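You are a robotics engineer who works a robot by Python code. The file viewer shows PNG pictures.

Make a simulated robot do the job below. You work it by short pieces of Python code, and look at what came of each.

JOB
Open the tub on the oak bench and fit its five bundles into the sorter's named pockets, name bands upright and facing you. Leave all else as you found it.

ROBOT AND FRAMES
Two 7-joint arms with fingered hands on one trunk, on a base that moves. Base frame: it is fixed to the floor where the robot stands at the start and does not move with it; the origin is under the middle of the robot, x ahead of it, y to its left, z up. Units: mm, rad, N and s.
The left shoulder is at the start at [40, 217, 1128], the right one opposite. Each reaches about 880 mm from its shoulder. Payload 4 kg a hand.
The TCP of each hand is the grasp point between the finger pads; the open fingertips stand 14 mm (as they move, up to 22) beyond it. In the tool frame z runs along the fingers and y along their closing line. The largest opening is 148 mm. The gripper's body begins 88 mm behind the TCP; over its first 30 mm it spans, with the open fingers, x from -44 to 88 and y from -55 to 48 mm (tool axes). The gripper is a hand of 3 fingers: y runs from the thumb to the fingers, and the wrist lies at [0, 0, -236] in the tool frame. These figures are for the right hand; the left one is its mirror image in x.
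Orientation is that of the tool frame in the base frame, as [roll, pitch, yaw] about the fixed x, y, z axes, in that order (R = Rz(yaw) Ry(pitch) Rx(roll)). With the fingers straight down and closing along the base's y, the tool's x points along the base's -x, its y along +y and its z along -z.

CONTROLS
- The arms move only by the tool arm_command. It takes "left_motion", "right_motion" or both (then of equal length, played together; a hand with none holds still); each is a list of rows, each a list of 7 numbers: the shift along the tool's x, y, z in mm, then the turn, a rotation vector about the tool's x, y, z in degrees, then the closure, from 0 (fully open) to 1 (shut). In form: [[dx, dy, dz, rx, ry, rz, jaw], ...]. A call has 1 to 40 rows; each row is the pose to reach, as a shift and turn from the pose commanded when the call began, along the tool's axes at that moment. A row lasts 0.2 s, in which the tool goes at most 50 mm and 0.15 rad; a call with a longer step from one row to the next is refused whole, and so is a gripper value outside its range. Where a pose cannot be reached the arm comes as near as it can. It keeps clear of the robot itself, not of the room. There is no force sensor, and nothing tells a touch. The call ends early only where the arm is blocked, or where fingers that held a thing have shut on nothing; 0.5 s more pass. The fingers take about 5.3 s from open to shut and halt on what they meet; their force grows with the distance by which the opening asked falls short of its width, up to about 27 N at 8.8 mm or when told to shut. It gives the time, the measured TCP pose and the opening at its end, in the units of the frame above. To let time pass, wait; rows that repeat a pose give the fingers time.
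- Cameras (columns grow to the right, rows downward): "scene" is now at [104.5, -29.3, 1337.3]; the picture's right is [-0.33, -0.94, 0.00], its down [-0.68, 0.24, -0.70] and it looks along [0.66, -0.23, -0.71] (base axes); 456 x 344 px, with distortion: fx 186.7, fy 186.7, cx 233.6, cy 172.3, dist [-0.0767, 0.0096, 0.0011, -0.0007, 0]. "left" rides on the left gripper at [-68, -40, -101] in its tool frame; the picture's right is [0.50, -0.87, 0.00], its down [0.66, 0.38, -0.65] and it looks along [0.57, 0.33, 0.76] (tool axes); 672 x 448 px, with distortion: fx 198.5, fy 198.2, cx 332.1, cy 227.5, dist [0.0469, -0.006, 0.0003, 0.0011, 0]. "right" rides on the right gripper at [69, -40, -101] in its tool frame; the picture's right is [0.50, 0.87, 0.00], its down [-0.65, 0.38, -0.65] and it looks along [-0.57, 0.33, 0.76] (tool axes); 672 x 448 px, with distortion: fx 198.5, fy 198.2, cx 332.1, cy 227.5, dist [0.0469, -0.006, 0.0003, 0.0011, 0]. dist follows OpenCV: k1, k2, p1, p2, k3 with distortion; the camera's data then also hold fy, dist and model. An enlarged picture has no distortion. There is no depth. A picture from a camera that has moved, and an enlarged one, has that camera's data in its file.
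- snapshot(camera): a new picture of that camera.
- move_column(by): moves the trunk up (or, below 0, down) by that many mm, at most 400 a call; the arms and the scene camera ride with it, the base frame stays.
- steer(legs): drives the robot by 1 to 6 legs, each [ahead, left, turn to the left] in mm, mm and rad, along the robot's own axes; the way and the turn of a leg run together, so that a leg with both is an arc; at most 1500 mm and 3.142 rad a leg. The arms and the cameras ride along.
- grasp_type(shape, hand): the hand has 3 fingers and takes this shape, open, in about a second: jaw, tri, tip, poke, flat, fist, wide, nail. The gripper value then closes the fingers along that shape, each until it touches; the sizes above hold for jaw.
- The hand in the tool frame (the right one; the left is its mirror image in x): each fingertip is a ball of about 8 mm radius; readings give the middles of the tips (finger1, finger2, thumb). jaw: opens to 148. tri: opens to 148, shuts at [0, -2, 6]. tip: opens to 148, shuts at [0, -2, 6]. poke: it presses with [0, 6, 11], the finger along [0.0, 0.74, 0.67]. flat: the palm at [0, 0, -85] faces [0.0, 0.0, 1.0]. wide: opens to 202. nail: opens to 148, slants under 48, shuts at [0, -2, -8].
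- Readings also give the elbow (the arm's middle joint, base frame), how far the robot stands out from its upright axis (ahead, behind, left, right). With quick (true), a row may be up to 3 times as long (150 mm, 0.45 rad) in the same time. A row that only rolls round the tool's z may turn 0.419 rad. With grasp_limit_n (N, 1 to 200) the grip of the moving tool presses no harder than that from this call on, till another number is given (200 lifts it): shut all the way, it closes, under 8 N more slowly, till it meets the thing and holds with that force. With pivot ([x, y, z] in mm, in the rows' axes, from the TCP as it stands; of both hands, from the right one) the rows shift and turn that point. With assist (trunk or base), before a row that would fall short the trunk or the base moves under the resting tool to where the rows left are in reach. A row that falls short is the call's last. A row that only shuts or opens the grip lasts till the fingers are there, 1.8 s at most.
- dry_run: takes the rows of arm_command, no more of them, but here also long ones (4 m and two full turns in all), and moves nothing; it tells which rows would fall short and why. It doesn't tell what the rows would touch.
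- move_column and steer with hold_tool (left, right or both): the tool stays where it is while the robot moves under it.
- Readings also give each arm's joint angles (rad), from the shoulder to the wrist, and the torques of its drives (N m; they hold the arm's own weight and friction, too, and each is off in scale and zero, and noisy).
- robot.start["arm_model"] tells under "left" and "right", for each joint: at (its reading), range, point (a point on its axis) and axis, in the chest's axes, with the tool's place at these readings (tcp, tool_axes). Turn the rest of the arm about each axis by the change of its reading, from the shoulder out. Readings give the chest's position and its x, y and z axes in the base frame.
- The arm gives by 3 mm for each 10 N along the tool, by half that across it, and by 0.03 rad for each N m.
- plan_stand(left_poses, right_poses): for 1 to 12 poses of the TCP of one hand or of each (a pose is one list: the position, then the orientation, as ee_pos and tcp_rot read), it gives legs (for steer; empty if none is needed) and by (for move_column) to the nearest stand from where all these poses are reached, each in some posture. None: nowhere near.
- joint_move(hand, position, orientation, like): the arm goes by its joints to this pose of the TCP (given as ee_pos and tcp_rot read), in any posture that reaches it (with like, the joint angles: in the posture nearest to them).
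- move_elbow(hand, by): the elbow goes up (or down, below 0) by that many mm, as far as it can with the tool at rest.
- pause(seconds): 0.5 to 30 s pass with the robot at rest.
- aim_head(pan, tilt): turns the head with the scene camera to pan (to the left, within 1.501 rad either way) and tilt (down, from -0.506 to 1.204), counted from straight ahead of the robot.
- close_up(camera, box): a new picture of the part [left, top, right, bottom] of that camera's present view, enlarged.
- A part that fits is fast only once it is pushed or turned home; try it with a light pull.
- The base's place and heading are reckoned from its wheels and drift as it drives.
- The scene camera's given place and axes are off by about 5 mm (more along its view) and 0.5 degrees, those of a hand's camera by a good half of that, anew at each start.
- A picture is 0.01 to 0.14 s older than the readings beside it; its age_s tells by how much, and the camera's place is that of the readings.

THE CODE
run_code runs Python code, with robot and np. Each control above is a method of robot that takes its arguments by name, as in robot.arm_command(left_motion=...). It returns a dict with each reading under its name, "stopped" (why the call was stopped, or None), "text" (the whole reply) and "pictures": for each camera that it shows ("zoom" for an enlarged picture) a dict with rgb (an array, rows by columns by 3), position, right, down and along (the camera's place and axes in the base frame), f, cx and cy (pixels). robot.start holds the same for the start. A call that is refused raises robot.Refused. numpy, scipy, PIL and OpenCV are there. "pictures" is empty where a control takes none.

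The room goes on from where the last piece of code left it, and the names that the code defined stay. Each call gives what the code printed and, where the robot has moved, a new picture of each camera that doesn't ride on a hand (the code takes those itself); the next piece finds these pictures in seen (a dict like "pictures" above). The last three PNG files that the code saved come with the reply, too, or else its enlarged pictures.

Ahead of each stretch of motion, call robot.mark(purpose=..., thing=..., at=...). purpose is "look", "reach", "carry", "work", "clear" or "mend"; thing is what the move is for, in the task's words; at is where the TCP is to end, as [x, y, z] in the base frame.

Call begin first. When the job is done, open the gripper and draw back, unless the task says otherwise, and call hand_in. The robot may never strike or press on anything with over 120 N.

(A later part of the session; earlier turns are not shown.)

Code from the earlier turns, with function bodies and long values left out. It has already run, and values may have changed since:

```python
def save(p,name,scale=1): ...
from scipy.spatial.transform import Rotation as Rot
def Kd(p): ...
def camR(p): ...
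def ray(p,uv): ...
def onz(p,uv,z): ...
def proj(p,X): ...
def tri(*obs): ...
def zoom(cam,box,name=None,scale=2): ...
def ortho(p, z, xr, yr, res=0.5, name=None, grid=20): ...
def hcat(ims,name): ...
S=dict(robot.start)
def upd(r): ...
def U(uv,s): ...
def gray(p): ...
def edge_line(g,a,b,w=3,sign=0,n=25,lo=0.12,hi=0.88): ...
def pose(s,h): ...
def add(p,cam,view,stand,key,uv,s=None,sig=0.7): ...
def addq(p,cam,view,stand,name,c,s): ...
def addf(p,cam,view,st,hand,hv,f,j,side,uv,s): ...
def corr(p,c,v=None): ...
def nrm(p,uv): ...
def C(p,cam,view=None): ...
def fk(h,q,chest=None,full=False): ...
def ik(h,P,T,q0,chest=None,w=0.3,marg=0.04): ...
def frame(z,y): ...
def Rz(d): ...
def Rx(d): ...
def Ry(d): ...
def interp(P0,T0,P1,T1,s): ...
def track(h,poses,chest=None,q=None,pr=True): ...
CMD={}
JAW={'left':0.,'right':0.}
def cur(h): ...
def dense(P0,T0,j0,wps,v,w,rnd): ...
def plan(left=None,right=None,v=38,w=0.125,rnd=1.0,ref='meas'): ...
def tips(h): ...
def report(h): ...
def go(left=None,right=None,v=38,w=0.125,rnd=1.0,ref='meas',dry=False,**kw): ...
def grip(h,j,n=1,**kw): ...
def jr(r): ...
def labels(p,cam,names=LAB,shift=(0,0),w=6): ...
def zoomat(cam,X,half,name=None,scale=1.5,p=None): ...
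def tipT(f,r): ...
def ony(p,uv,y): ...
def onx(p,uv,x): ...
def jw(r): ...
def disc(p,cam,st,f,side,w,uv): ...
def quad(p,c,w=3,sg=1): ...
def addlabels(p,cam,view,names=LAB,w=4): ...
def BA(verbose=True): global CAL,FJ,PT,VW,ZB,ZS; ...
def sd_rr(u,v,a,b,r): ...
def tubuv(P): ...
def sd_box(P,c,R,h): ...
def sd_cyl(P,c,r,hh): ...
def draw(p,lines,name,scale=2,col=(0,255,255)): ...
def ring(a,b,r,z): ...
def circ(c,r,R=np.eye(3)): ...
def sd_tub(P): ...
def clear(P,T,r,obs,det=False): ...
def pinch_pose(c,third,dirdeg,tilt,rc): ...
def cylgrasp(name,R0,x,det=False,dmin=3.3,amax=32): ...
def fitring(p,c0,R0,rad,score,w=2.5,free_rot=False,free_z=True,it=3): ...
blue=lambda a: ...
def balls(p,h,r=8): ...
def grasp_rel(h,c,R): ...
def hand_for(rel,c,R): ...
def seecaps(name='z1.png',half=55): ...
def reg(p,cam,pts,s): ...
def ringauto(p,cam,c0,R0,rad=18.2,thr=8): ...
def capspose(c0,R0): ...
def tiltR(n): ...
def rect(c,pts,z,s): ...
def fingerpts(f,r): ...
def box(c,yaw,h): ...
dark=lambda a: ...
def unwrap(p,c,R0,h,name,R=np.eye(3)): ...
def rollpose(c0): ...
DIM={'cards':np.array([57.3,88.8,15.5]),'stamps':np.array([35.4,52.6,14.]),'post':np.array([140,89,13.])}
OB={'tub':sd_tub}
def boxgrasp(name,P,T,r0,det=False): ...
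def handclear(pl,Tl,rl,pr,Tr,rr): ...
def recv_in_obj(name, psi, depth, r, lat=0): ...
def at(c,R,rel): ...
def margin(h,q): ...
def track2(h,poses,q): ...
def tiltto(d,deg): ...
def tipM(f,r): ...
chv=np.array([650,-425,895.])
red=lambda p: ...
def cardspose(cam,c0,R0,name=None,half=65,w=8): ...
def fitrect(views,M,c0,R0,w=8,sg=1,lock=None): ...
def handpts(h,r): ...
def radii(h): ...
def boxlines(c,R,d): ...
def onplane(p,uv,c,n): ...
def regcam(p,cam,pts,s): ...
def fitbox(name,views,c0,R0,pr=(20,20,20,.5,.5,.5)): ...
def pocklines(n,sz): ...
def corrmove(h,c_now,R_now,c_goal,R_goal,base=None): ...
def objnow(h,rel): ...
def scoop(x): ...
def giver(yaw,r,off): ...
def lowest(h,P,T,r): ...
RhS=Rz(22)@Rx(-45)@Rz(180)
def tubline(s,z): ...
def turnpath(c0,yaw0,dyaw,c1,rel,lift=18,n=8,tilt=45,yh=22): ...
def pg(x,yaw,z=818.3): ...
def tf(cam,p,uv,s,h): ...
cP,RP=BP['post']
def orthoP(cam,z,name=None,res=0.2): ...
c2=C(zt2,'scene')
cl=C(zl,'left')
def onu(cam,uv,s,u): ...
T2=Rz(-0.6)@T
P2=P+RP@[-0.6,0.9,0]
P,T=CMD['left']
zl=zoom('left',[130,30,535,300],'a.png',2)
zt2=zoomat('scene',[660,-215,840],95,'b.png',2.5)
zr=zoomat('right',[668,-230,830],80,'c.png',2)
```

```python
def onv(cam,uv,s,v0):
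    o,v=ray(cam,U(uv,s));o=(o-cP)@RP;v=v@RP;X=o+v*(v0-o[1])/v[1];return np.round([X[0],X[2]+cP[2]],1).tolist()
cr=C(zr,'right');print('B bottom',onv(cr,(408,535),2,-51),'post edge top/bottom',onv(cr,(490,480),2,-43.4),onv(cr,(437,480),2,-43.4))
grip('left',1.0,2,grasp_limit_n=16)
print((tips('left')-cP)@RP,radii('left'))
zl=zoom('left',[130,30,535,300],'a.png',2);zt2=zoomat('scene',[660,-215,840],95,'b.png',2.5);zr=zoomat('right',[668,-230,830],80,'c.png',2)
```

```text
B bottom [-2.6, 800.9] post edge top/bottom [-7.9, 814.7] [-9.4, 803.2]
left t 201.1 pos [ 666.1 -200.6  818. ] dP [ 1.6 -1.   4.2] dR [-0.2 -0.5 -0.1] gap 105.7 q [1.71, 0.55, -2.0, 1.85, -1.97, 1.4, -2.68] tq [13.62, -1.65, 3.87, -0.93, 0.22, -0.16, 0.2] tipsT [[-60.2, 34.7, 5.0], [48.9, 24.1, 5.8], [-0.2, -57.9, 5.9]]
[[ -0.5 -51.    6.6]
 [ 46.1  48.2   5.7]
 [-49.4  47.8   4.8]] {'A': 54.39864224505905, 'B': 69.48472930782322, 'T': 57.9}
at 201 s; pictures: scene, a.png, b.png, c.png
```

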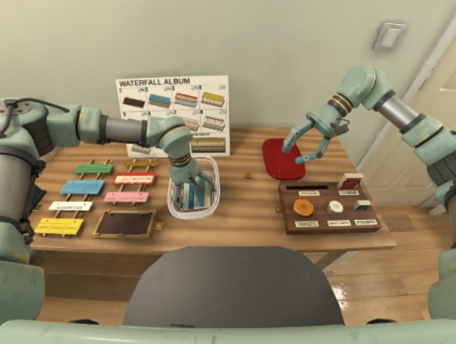

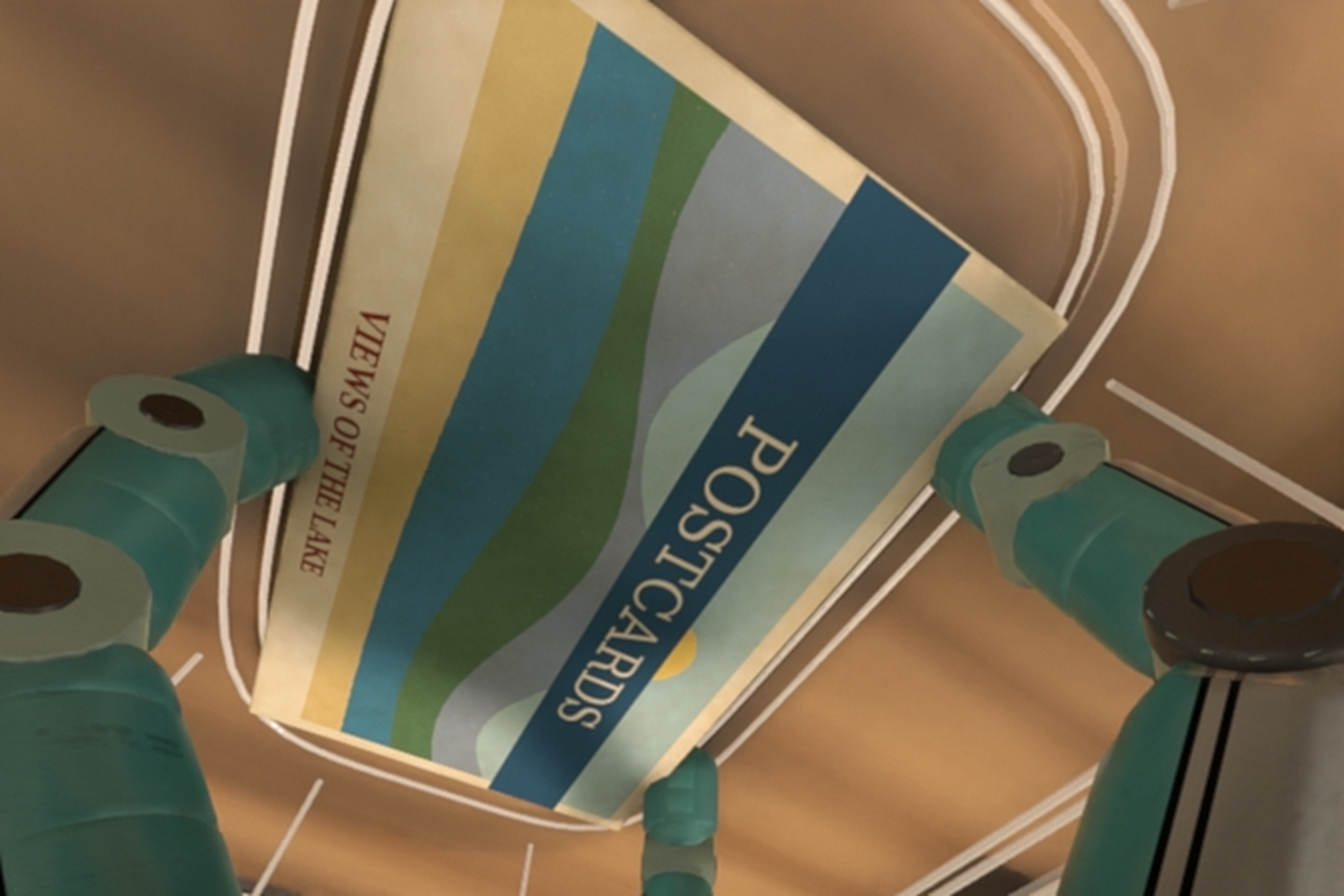

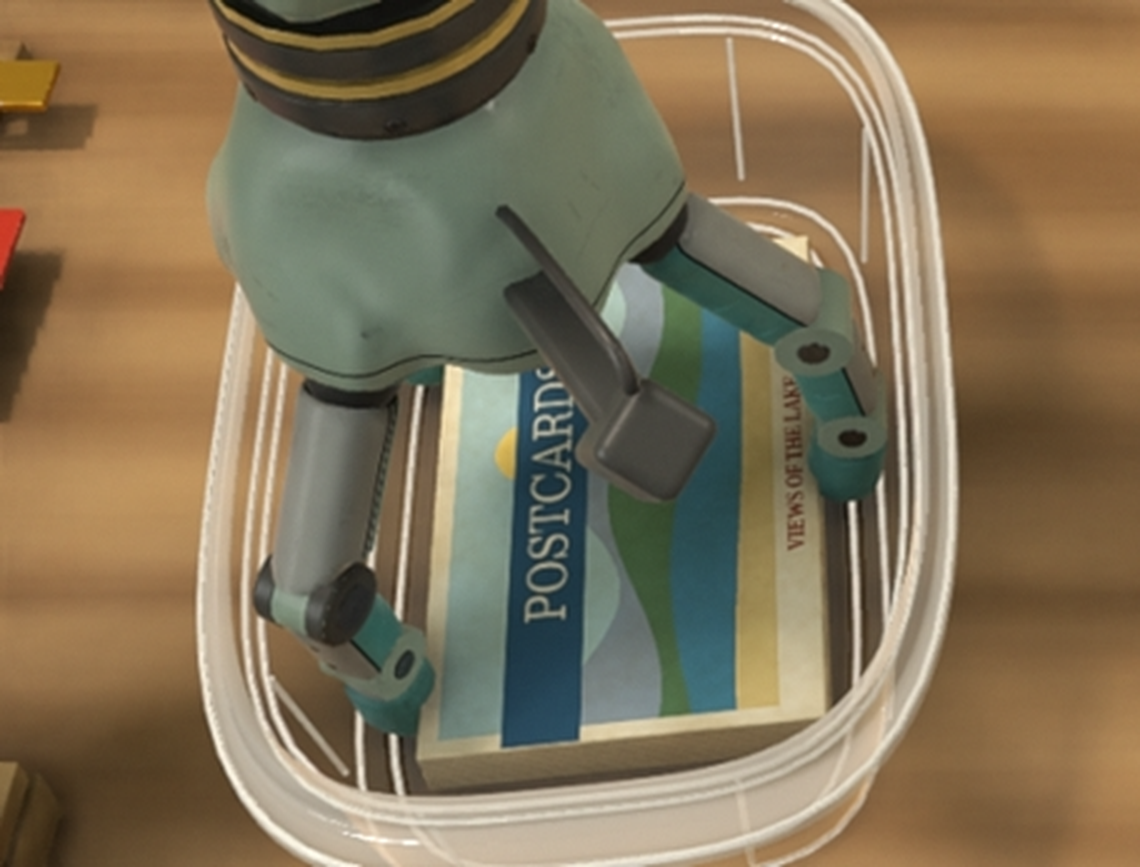

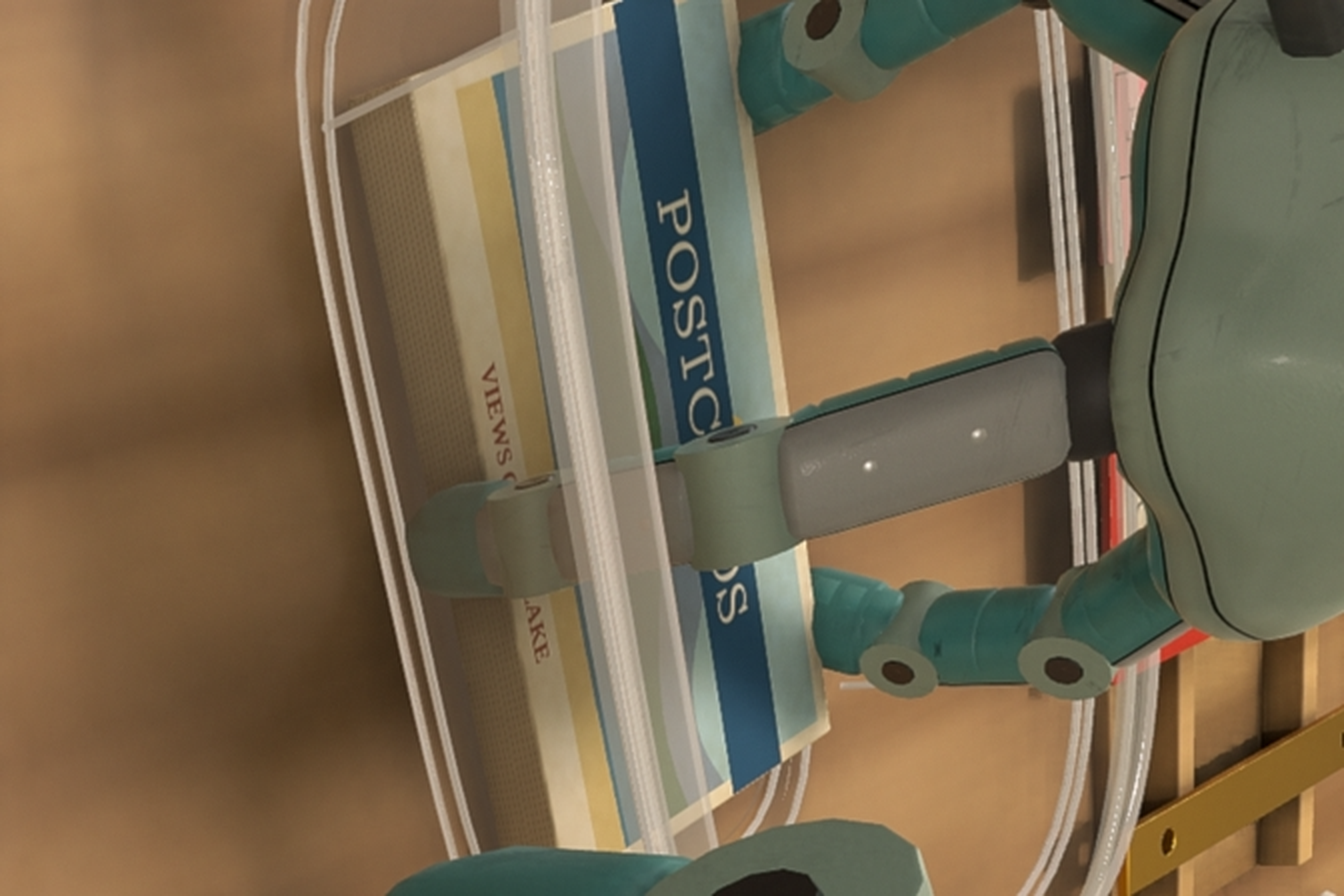

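```python
P0,T0=cur('left');relP=grasp_rel('left',cP+RP@[1,-1.5,1],RP)
robot.mark(purpose='carry',thing='postcards bundle',at=hand_for(relP,chv,RhS)[0].tolist())
P,T=CMD['left']
go(left=[(np.r_[P[:2]+[0.5,0],831],T,1.0,5)],ref='cmd')
print((tips('left')-cP)@RP,radii('left'))
zl=zoom('left',[130,30,535,300],'a.png',2);zt2=zoomat('scene',[660,-215,840],95,'b.png',2.5);zr=zoomat('right',[668,-230,830],80,'c.png',2)
```

```text
left t 202.9 pos [ 665.6 -201.2  831.2] dP [ 0.6 -1.6  0.2] dR [ 0.1 -0.   0.1] gap 100.9 q [1.74, 0.55, -2.0, 1.86, -1.94, 1.42, -2.7] tq [17.71, -0.68, 5.93, -1.44, 0.02, 0.05, 0.08] tipsT [[-61.3, 34.0, 5.0], [45.6, 20.0, 6.6], [0.6, -53.7, 7.4]]
[[ -2.1 -52.1  19.4]
 [ 40.2  47.   17.9]
 [-46.1  45.7  17.1]] {'A': 49.49075841257041, 'B': 70.08735725198609, 'T': 53.7}
at 203 s; pictures: scene, a.png, b.png, c.png
```

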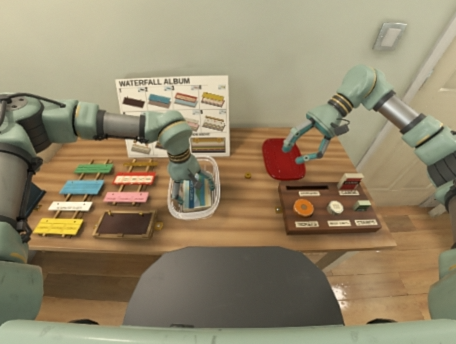

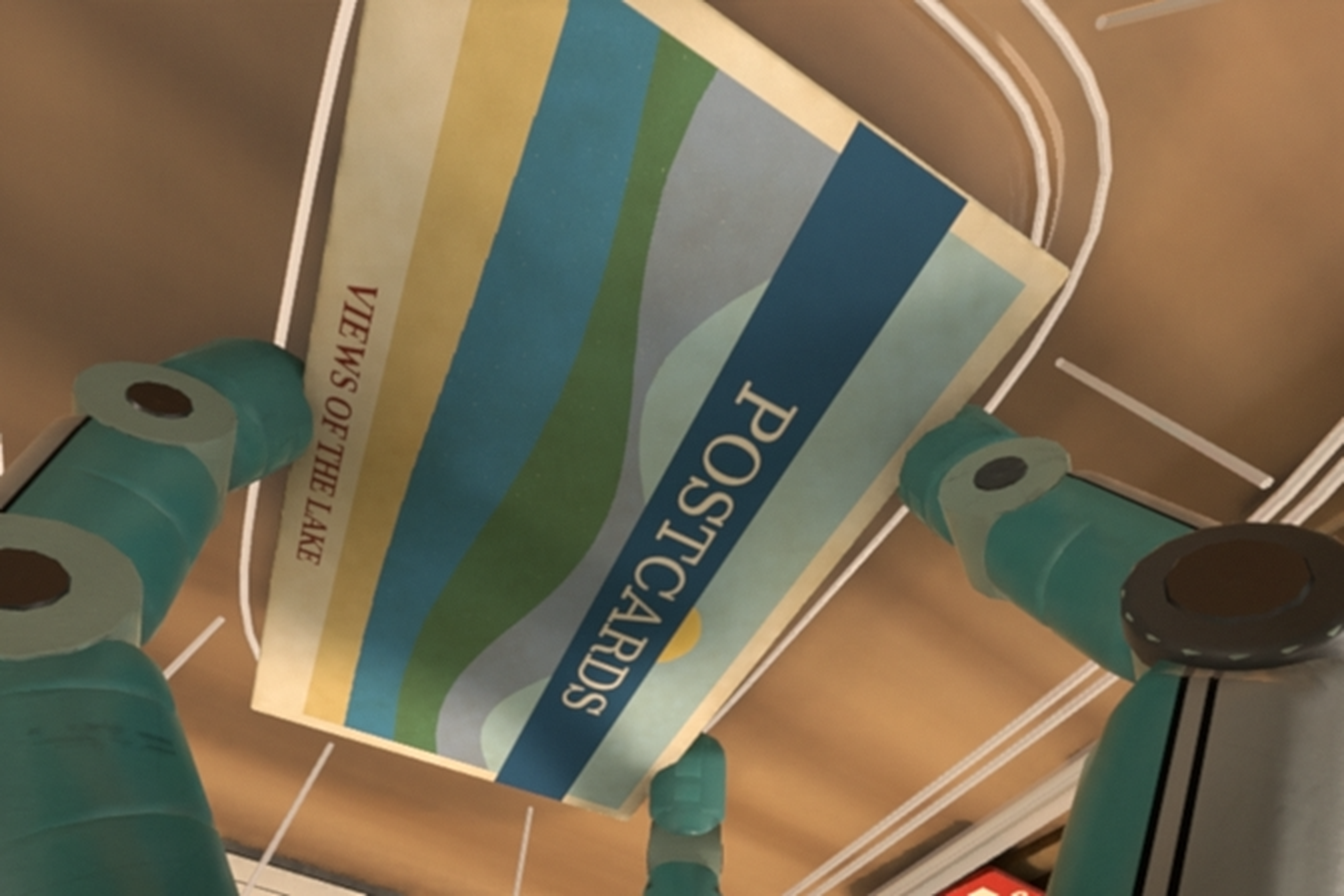

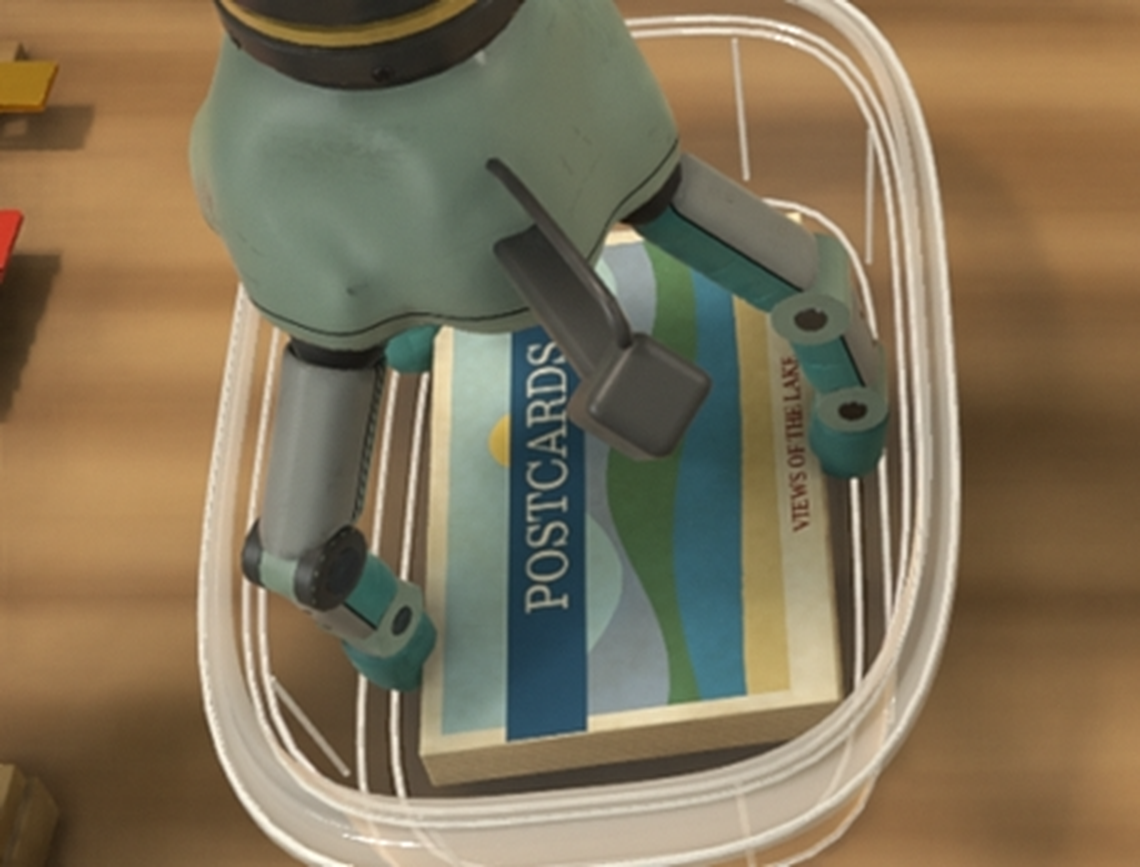

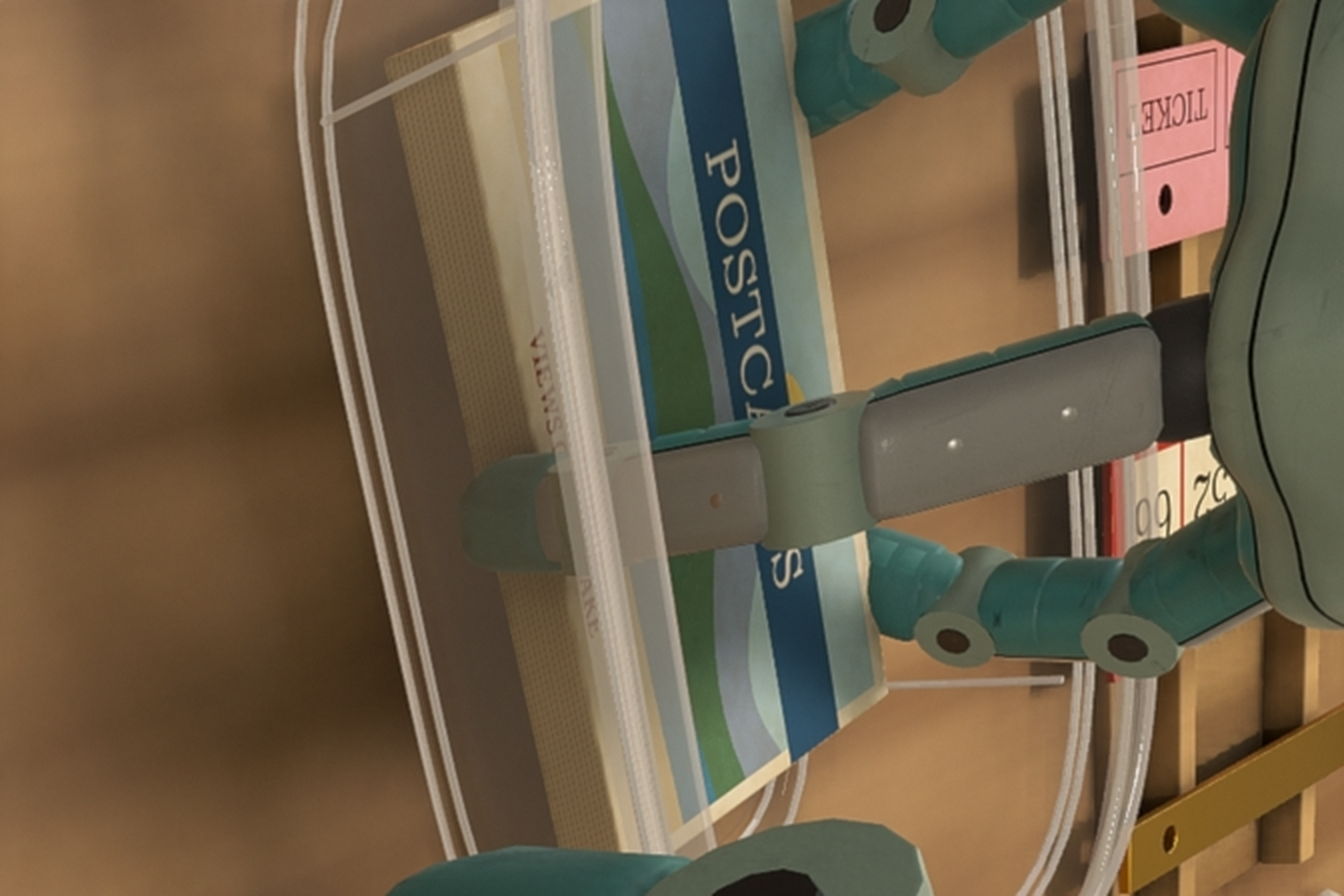

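```python
P,T=CMD['left'];JAW['left']=jr(46)
go(left=[(np.r_[P[:2]+[0,0.8],850],T,jr(46),12),(np.r_[P[:2]+[0,0.5],908],T,jr(46),25)],ref='cmd')
print(radii('left'))
cc,RR=objnow('left',relP)
zl=zoom('left',[110,0,560,300],'a.png',2);zt2=zoomat('scene',cc-[0,0,25],115,'b.png',2.5);zr=zoomat('right',cc,90,'c.png',2)
```

```text
left t 204.6 pos [ 667.2 -199.8  907.1] dP [ 2.2 -0.7 -0.9] dR [ 0.1 -0.   0.1] gap 101.7 q [1.88, 0.56, -1.96, 1.87, -1.83, 1.54, -2.79] tq [17.92, -1.87, 6.04, -2.03, 0.01, 0.21, 0.15] tipsT [[-64.2, 34.4, 4.8], [45.5, 22.9, 6.7], [0.6, -52.0, 6.9]]
{'A': 50.85415587219196, 'B': 72.79883092296096, 'T': 52.0}
at 205 s; pictures: scene, a.png, b.png, c.png
```

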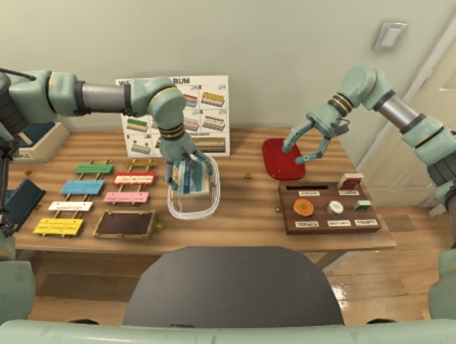

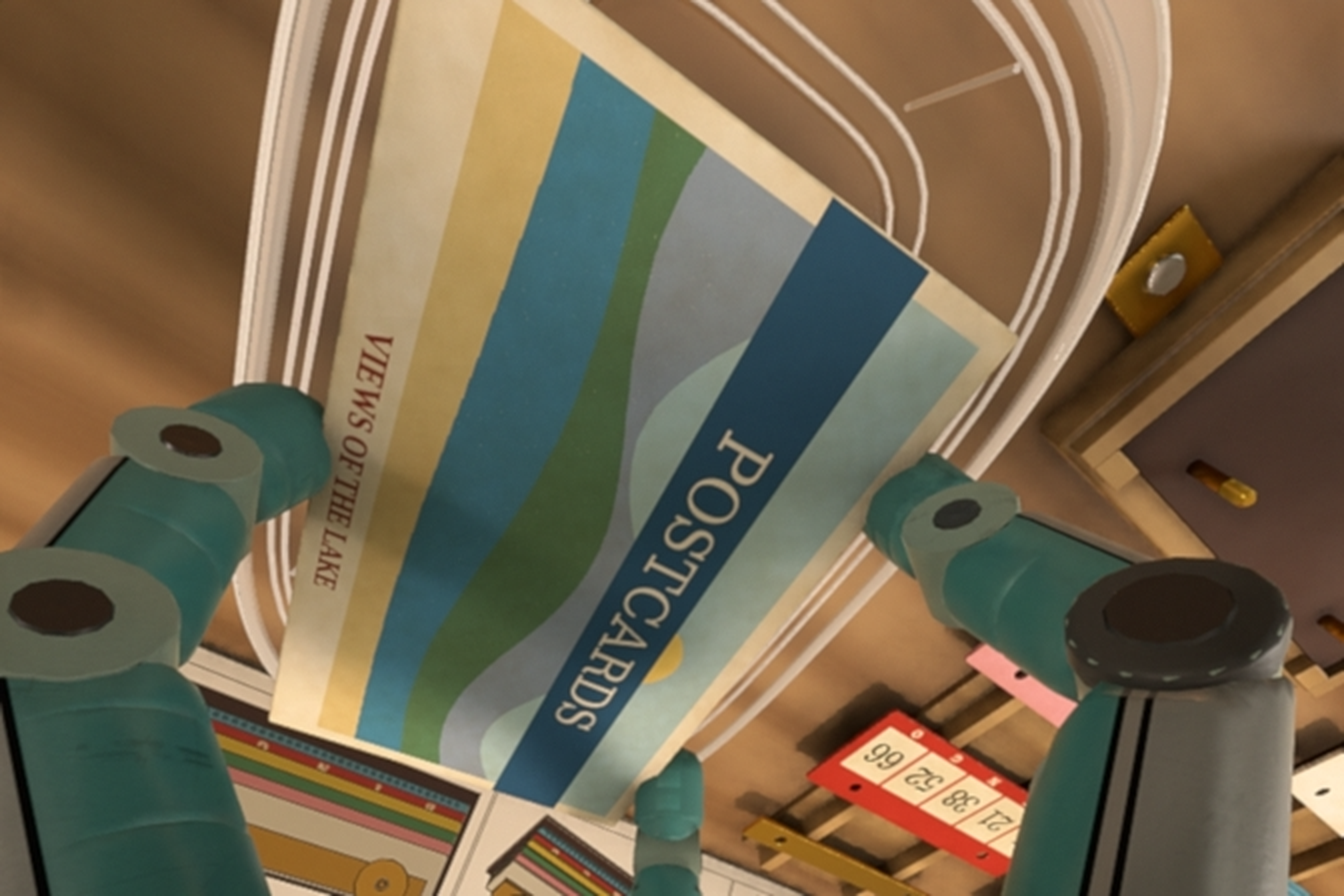

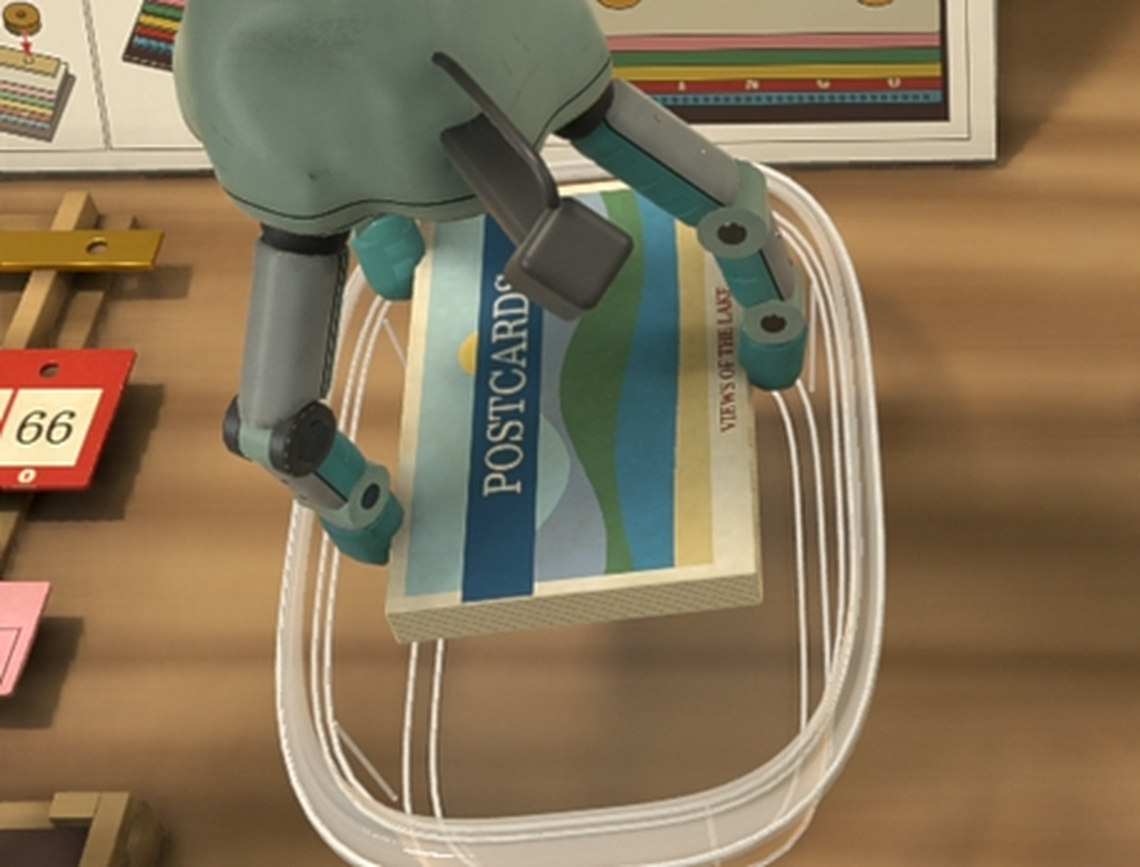

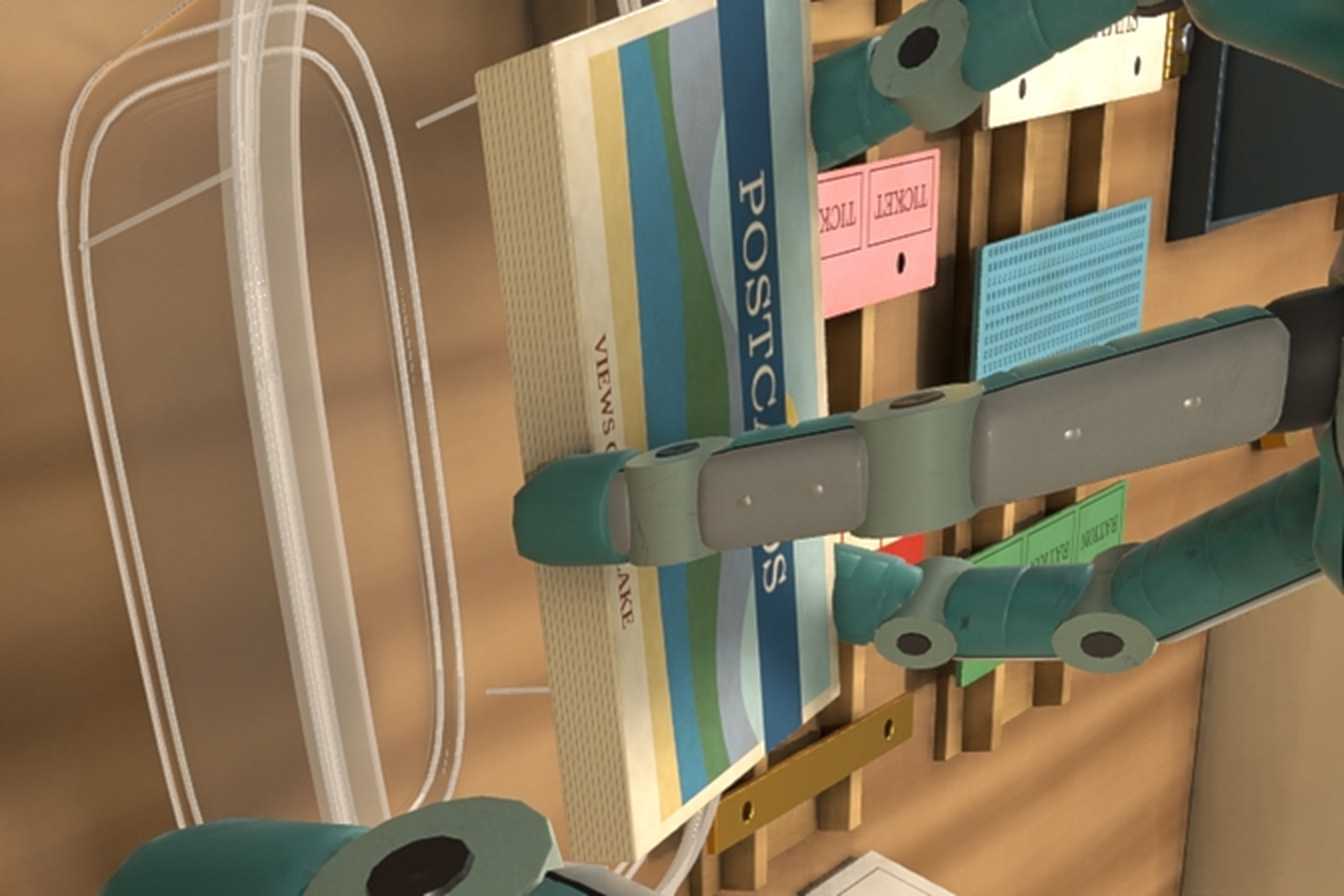

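```python
DIM['post']=np.array([139.8,88.6,13.])
cc,RR=fitbox('post',[(C(zl,'left'),{(1,-1,1):(270,721),(1,1,1):(616,824),(-1,1,1):(1018,335)},2),(C(zr,'right'),{(-1,-1,-1):(474,73),(-1,-1,1):(551,42),(1,-1,1):(633,859),(1,1,1):(839,692)},2),(C(zt2,'scene'),{(-1,1,1):(384,609),(-1,1,-1):(398,643),(-1,-1,1):(761,568),(-1,-1,-1):(763,603)},2.5)],cc,RR)
relP=grasp_rel('left',cc,RR);print((tips('left')-cc)@RR)
yw=np.degrees(np.arctan2(RR[1,0],RR[0,0]));chP=chv+[0,-3,4]
W=turnpath(cc,yw,202-yw,chP,relP,lift=26);W=[(w[0],w[1],jr(44)) for w in W]
rows,ab=plan(W)
def edgepts(c,R,d): return np.concatenate([np.linspace(a,b,15) for L in boxlines(c,R,d) for a,b in zip(L[:-1],L[1:])])
hp,hr,_=handpts('right',30);Pq,Tq=cur('right');HX=Pq+hp@Tq.T
print(len(ab['left']),[float(handclear(a[0],a[1],radii('left'),Pq,Tq,30)[0]) for a in ab['left']][::2])
print([round(float(np.abs(OB['tub'](edgepts(a[0]+a[1]@relP[0],a[1]@relP[1],DIM['post']))).min())) for a in ab['left']])
print([round(float((sd_box(HX,a[0]+a[1]@relP[0],a[1]@relP[1],DIM['post']/2)-hr).min())) for a in ab['left']])
d=go(left=W,dry=True)
```

```text
fitbox [ 664.9 -223.3  897.4] rot vs guess [-0.4 -0.3  0.9] res mm [0.6, 1.6, 1.2, 0.3, 0.4, 0.8, 1.2, 0.8, 0.2, 0.8, 0.6]
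[[  0.9 -49.6   4.7]
 [ 48.6  49.8   3.3]
 [-38.8  50.8   2.7]]
31 [204.5, 196.5, 176.0, 151.3, 129.2, 112.0, 105.4, 105.2, 94.7, 71.5, 52.6, 40.0, 36.5, 40.4, 49.3, 50.6]
[27, 26, 28, 32, 36, 38, 40, 42, 44, 45, 46, 46, 45, 43, 40, 35, 28, 25, 20, 13, 6, 11, 21, 33, 47, 61, 73, 75, 72, 72, 72]
[226, 220, 210, 201, 190, 179, 169, 161, 152, 146, 141, 136, 129, 121, 111, 99, 87, 76, 67, 60, 56, 53, 53, 54, 53, 54, 57, 59, 61, 60, 60]
31 rows: left hand would fall short: row 28, 29, 30, 31 (row 28: joint 5, 7 at its end (1 is at the shoulder); short by 2.0 mm and 0.646 rad; another posture of the arm reaches the last pose; with assist the robot looks for a place from which the rows are in reach)
left fingertips at the last pose, as now bent (base frame): [[633.0, -393.0, 868.0], [615.0, -476.0, 937.0], [697.0, -444.0, 938.0]]
at 205 s; pictures: scene
```

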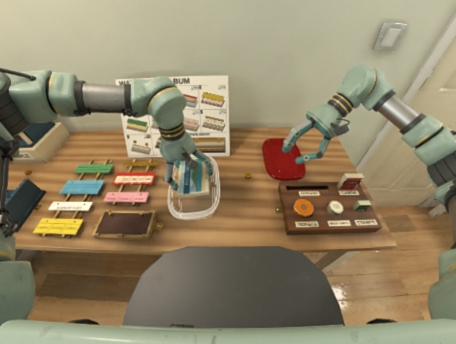

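```python
def turnpath2(c0,yaw0,c1,rel,lift=30,n=10,tilt=45,yh=22,t0=0.4,t1=1.0,p1=0.9,y1=1.0,j=1.0):
    W=[];ax=Rz(yh)[:,0];dyaw=180+yh-yaw0
    for s in np.linspace(0,1,n+1)[1:]:
        sp=np.clip((s-0.03)/(p1-0.03),0,1);sp=0.6*sp+0.4*sp*sp*(3-2*sp);st=np.clip((s-t0)/(t1-t0),0,1)
        c_=c0+(np.array(c1)-c0)*sp+[0,0,lift*np.sin(np.pi*s)]
        R_=Rot.from_rotvec(ax*np.radians(-tilt*st)).as_matrix()@Rz(yaw0+dyaw*min(1,s/y1))
        W.append((*hand_for(rel,c_,R_),j))
    return W
print(robot.start['arm_model']['left']['range'],S['left_joint angles'],S.get('left_elbow'))
q=track('left',[w[:2] for w in W])
for kw in (dict(),dict(yh=15),dict(tilt=38),dict(tilt=38,yh=16),dict(y1=0.85,t0=0.5),dict(tilt=32)):
    W=turnpath2(cc,yw,chP,relP,j=jr(44),lift=22,**kw);rows,ab=plan(W)
    print(kw,min(round(float(np.abs(OB['tub'](edgepts(a[0]+a[1]@relP[0],a[1]@relP[1],DIM['post']))).min())) for a in ab['left']));d=go(left=W,dry=True)
```

```text
[[-1.15192, 2.96706], [-0.40143, 2.56563], [-2.56563, 2.56563], [0.03491, 2.51327], [-2.86234, 2.86234], [-2.86234, 2.86234], [-3.00197, 3.00197]] [1.883, 0.565, -1.957, 1.871, -1.829, 1.536, -2.786] [546.6, 42.3, 1216.6]
left [ 657.  -204.   921.8] err 0.0 max 0.0 [1.89, 0.56, -1.91, 1.88, -1.84, 1.59, -2.35] elbow [ 545.6   44.2 1217.5]
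left [ 646.9 -230.7  929.7] err 0.0 max 0.0 [1.87, 0.51, -1.85, 1.9, -1.86, 1.64, -1.87] elbow [ 554.7   26.9 1216.1]
left [ 639.  -268.1  932.8] err 0.0 max 0.0 [1.83, 0.44, -1.78, 1.9, -1.89, 1.66, -1.37] elbow [ 566.3    4.9 1207. ]
left [ 634.3 -310.8  931.5] err 0.0 max 0.0 [1.73, 0.44, -1.65, 1.95, -1.97, 1.6, -0.82] elbow [ 572.8    2.9 1178. ]
left [ 633.5 -354.3  929.8] err 0.0 max 0.0 [1.61, 0.42, -1.54, 1.99, -2.09, 1.55, -0.3] elbow [ 579.2   -5.4 1142.2]
left [ 636.3 -393.1  928.2] err 0.0 max 0.0 [1.48, 0.39, -1.42, 2.02, -2.24, 1.51, 0.18] elbow [ 581.6  -15.  1098.9]
left [ 641.8 -422.5  926. ] err 0.0 max 0.0 [1.32, 0.37, -1.3, 2.04, -2.4, 1.49, 0.61] elbow [ 575.8  -21.8 1047.6]
left [ 648.7 -438.7  922.2] err 0.0 max 0.0 [1.14, 0.36, -1.16, 2.06, -2.54, 1.45, 0.97] elbow [557.3 -24.  988.8]
{} 14
31 rows: left hand would fall short: row 28, 29, 30, 31 (row 28: joint 5, 7 at its end (1 is at the shoulder); short by 2.0 mm and 0.593 rad; another posture of the arm reaches the last pose; with assist the robot looks for a place from which the rows are in reach)
left fingertips at the last pose, as now bent (base frame): [[633.0, -393.0, 868.0], [615.0, -476.0, 937.0], [697.0, -444.0, 938.0]]
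{'yh': 15} 14
30 rows: left hand would fall short: row 28, 29, 30 (row 28: joint 5, 7 at its end (1 is at the shoulder); short by 2.0 mm and 0.698 rad; another posture of the arm reaches the last pose; with assist the robot looks for a place from which the rows are in reach)
left fingertips at the last pose, as now bent (base frame): [[638.0, -391.0, 868.0], [610.0, -472.0, 937.0], [694.0, -450.0, 938.0]]
{'tilt': 38} 17
31 rows: left hand would fall short: row 28, 29, 30, 31 (row 28: joint 7 at its end (1 is at the shoulder); short by 2.0 mm and 2.077 rad; another posture of the arm reaches the last pose; with assist the robot looks for a place from which the rows are in reach)
left fingertips at the last pose, as now bent (base frame): [[632.0, -389.0, 873.0], [617.0, -480.0, 933.0], [698.0, -448.0, 933.0]]
{'tilt': 38, 'yh': 16} 18
30 rows: left hand would fall short: row 28, 29, 30 (row 28: joint 5, 7 at its end (1 is at the shoulder); short by 2.0 mm and 0.471 rad; another posture of the arm reaches the last pose; with assist the robot looks for a place from which the rows are in reach)
left fingertips at the last pose, as now bent (base frame): [[636.0, -388.0, 873.0], [611.0, -476.0, 933.0], [696.0, -453.0, 933.0]]
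{'y1': 0.85, 't0': 0.5} 23
32 rows: left hand would fall short: row 28, 29, 30, 31, 32 (row 28: joint 7 at its end (1 is at the shoulder); short by 3.0 mm and 2.199 rad; another posture of the arm reaches the last pose; with assist the robot looks for a place from which the rows are in reach)
left fingertips at the last pose, as now bent (base frame): [[633.0, -393.0, 868.0], [615.0, -476.0, 937.0], [697.0, -444.0, 938.0]]
{'tilt': 32} 21
31 rows: left hand would fall short: row 28, 29, 30, 31 (row 28: joint 7 at its end (1 is at the shoulder); short by 1.0 mm and 2.251 rad; another posture of the arm reaches the last pose; with assist the robot looks for a place from which the rows are in reach)
left fingertips at the last pose, as now bent (base frame): [[631.0, -387.0, 878.0], [618.0, -483.0, 929.0], [700.0, -451.0, 929.0]]
at 205 s; pictures: scene
```

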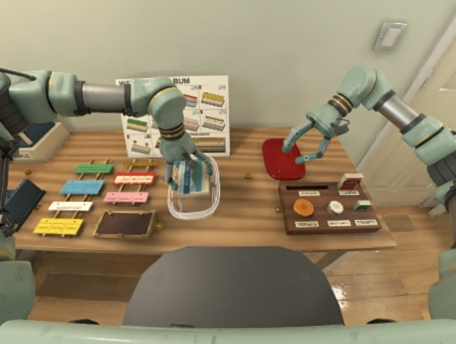

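```python
_plan=plan
def plan(left=None,right=None,v=38,w=0.125,rnd=1.0,ref='meas'):
    rows,ab=_plan(left,right,v,w,rnd,ref)
    for R_ in rows.values():
        prev=np.zeros(3)
        for r in R_:
            rv=np.array(r[3:6]);n=np.linalg.norm(rv)
            if n>1:
                alt=rv*(1-360/n)
                if np.linalg.norm(alt-prev)<np.linalg.norm(rv-prev): rv=alt
            r[3:6]=[float(x) for x in rv];prev=rv
    return rows,ab
W=turnpath2(cc,yw,chP,relP,j=jr(44),lift=22,t0=0.5);rows,ab=plan(W)
print(min(round(float(np.abs(OB['tub'](edgepts(a[0]+a[1]@relP[0],a[1]@relP[1],DIM['post']))).min())) for a in ab['left']),min(float(handclear(a[0],a[1],radii('left'),Pq,Tq,30)[0]) for a in ab['left']),min(round(float((sd_box(HX,a[0]+a[1]@relP[0],a[1]@relP[1],DIM['post']/2)-hr).min())) for a in ab['left']))
print(np.round(rows['left_motion'][-7:],1));d=go(left=W,dry=True)
```

```text
19 16.7 35
[[-222.8   70.1  -19.7   25.4  -34.7 -157.4    0.5]
 [-227.1   73.9  -19.1   30.8  -37.7 -162.3    0.5]
 [-230.3   77.3  -18.5   36.7  -40.6 -167.     0.5]
 [-229.2   78.9  -17.5   43.3  -42.7 -171.     0.5]
 [-227.2   80.4  -16.4   50.7  -44.7 -174.9    0.5]
 [-225.5   81.6  -15.5   57.3  -46.5 -178.     0.5]
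 [-225.2   81.8  -15.3   58.5  -46.8 -178.5    0.5]]
31 rows: every row is in reach
left fingertips at the last pose, as now bent (base frame): [[633.0, -393.0, 868.0], [615.0, -476.0, 937.0], [697.0, -444.0, 938.0]]
at 205 s; pictures: scene
```

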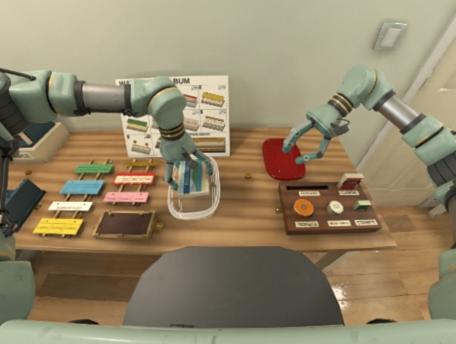

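```python
W=turnpath2(cc,yw,chP,relP,j=jr(43),lift=22,t0=0.44);rows,ab=plan(W)
m=(min(round(float(np.abs(OB['tub'](edgepts(a[0]+a[1]@relP[0],a[1]@relP[1],DIM['post']))).min())) for a in ab['left']),min(float(handclear(a[0],a[1],radii('left'),Pq,Tq,30)[0]) for a in ab['left']));print(m)
d=go(left=W,dry=True)
if 'every row is in reach' in d['text'] and min(m)>13:
    robot.mark(purpose='carry',thing='postcards bundle',at=W[-1][0].tolist())
    go(left=W)
    print(radii('left'));cc,RR=objnow('left',relP);print(cc)
    zl=zoom('left',[110,0,560,300]);zr=zoomat('right',cc,95);zs=zoomat('scene',cc,100)
    draw(C(zl,'left'),boxlines(cc,RR,DIM['post']),'a.png',2,col=(255,0,255));draw(C(zr,'right'),boxlines(cc,RR,DIM['post']),'b.png',2,col=(255,0,255));draw(C(zs,'scene'),boxlines(cc,RR,DIM['post']),'c.png',2.5,col=(255,0,255))
```

```text
(16, 18.1)
31 rows: every row is in reach
left fingertips at the last pose, as now bent (base frame): [[633.0, -393.0, 868.0], [615.0, -476.0, 937.0], [697.0, -444.0, 938.0]]
left t 211.4 pos [ 648.1 -440.5  923. ] dP [-0.6 -1.8  0.8] dR [-0.1 -0.3 -0.3] gap 102.6 q [1.14, 0.37, -1.16, 2.09, -2.54, 1.45, 0.98] tq [15.91, -0.12, 6.09, 1.65, -0.37, -0.5, 0.09] tipsT [[-62.1, 36.6, 5.8], [46.3, 23.0, 6.9], [-0.1, -51.5, 6.7]]
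{'A': 51.59697619521951, 'B': 72.08017757501365, 'T': 51.5}
[ 649.6 -429.9  899.8]
at 211 s; pictures: scene, a.png, b.png, c.png
```

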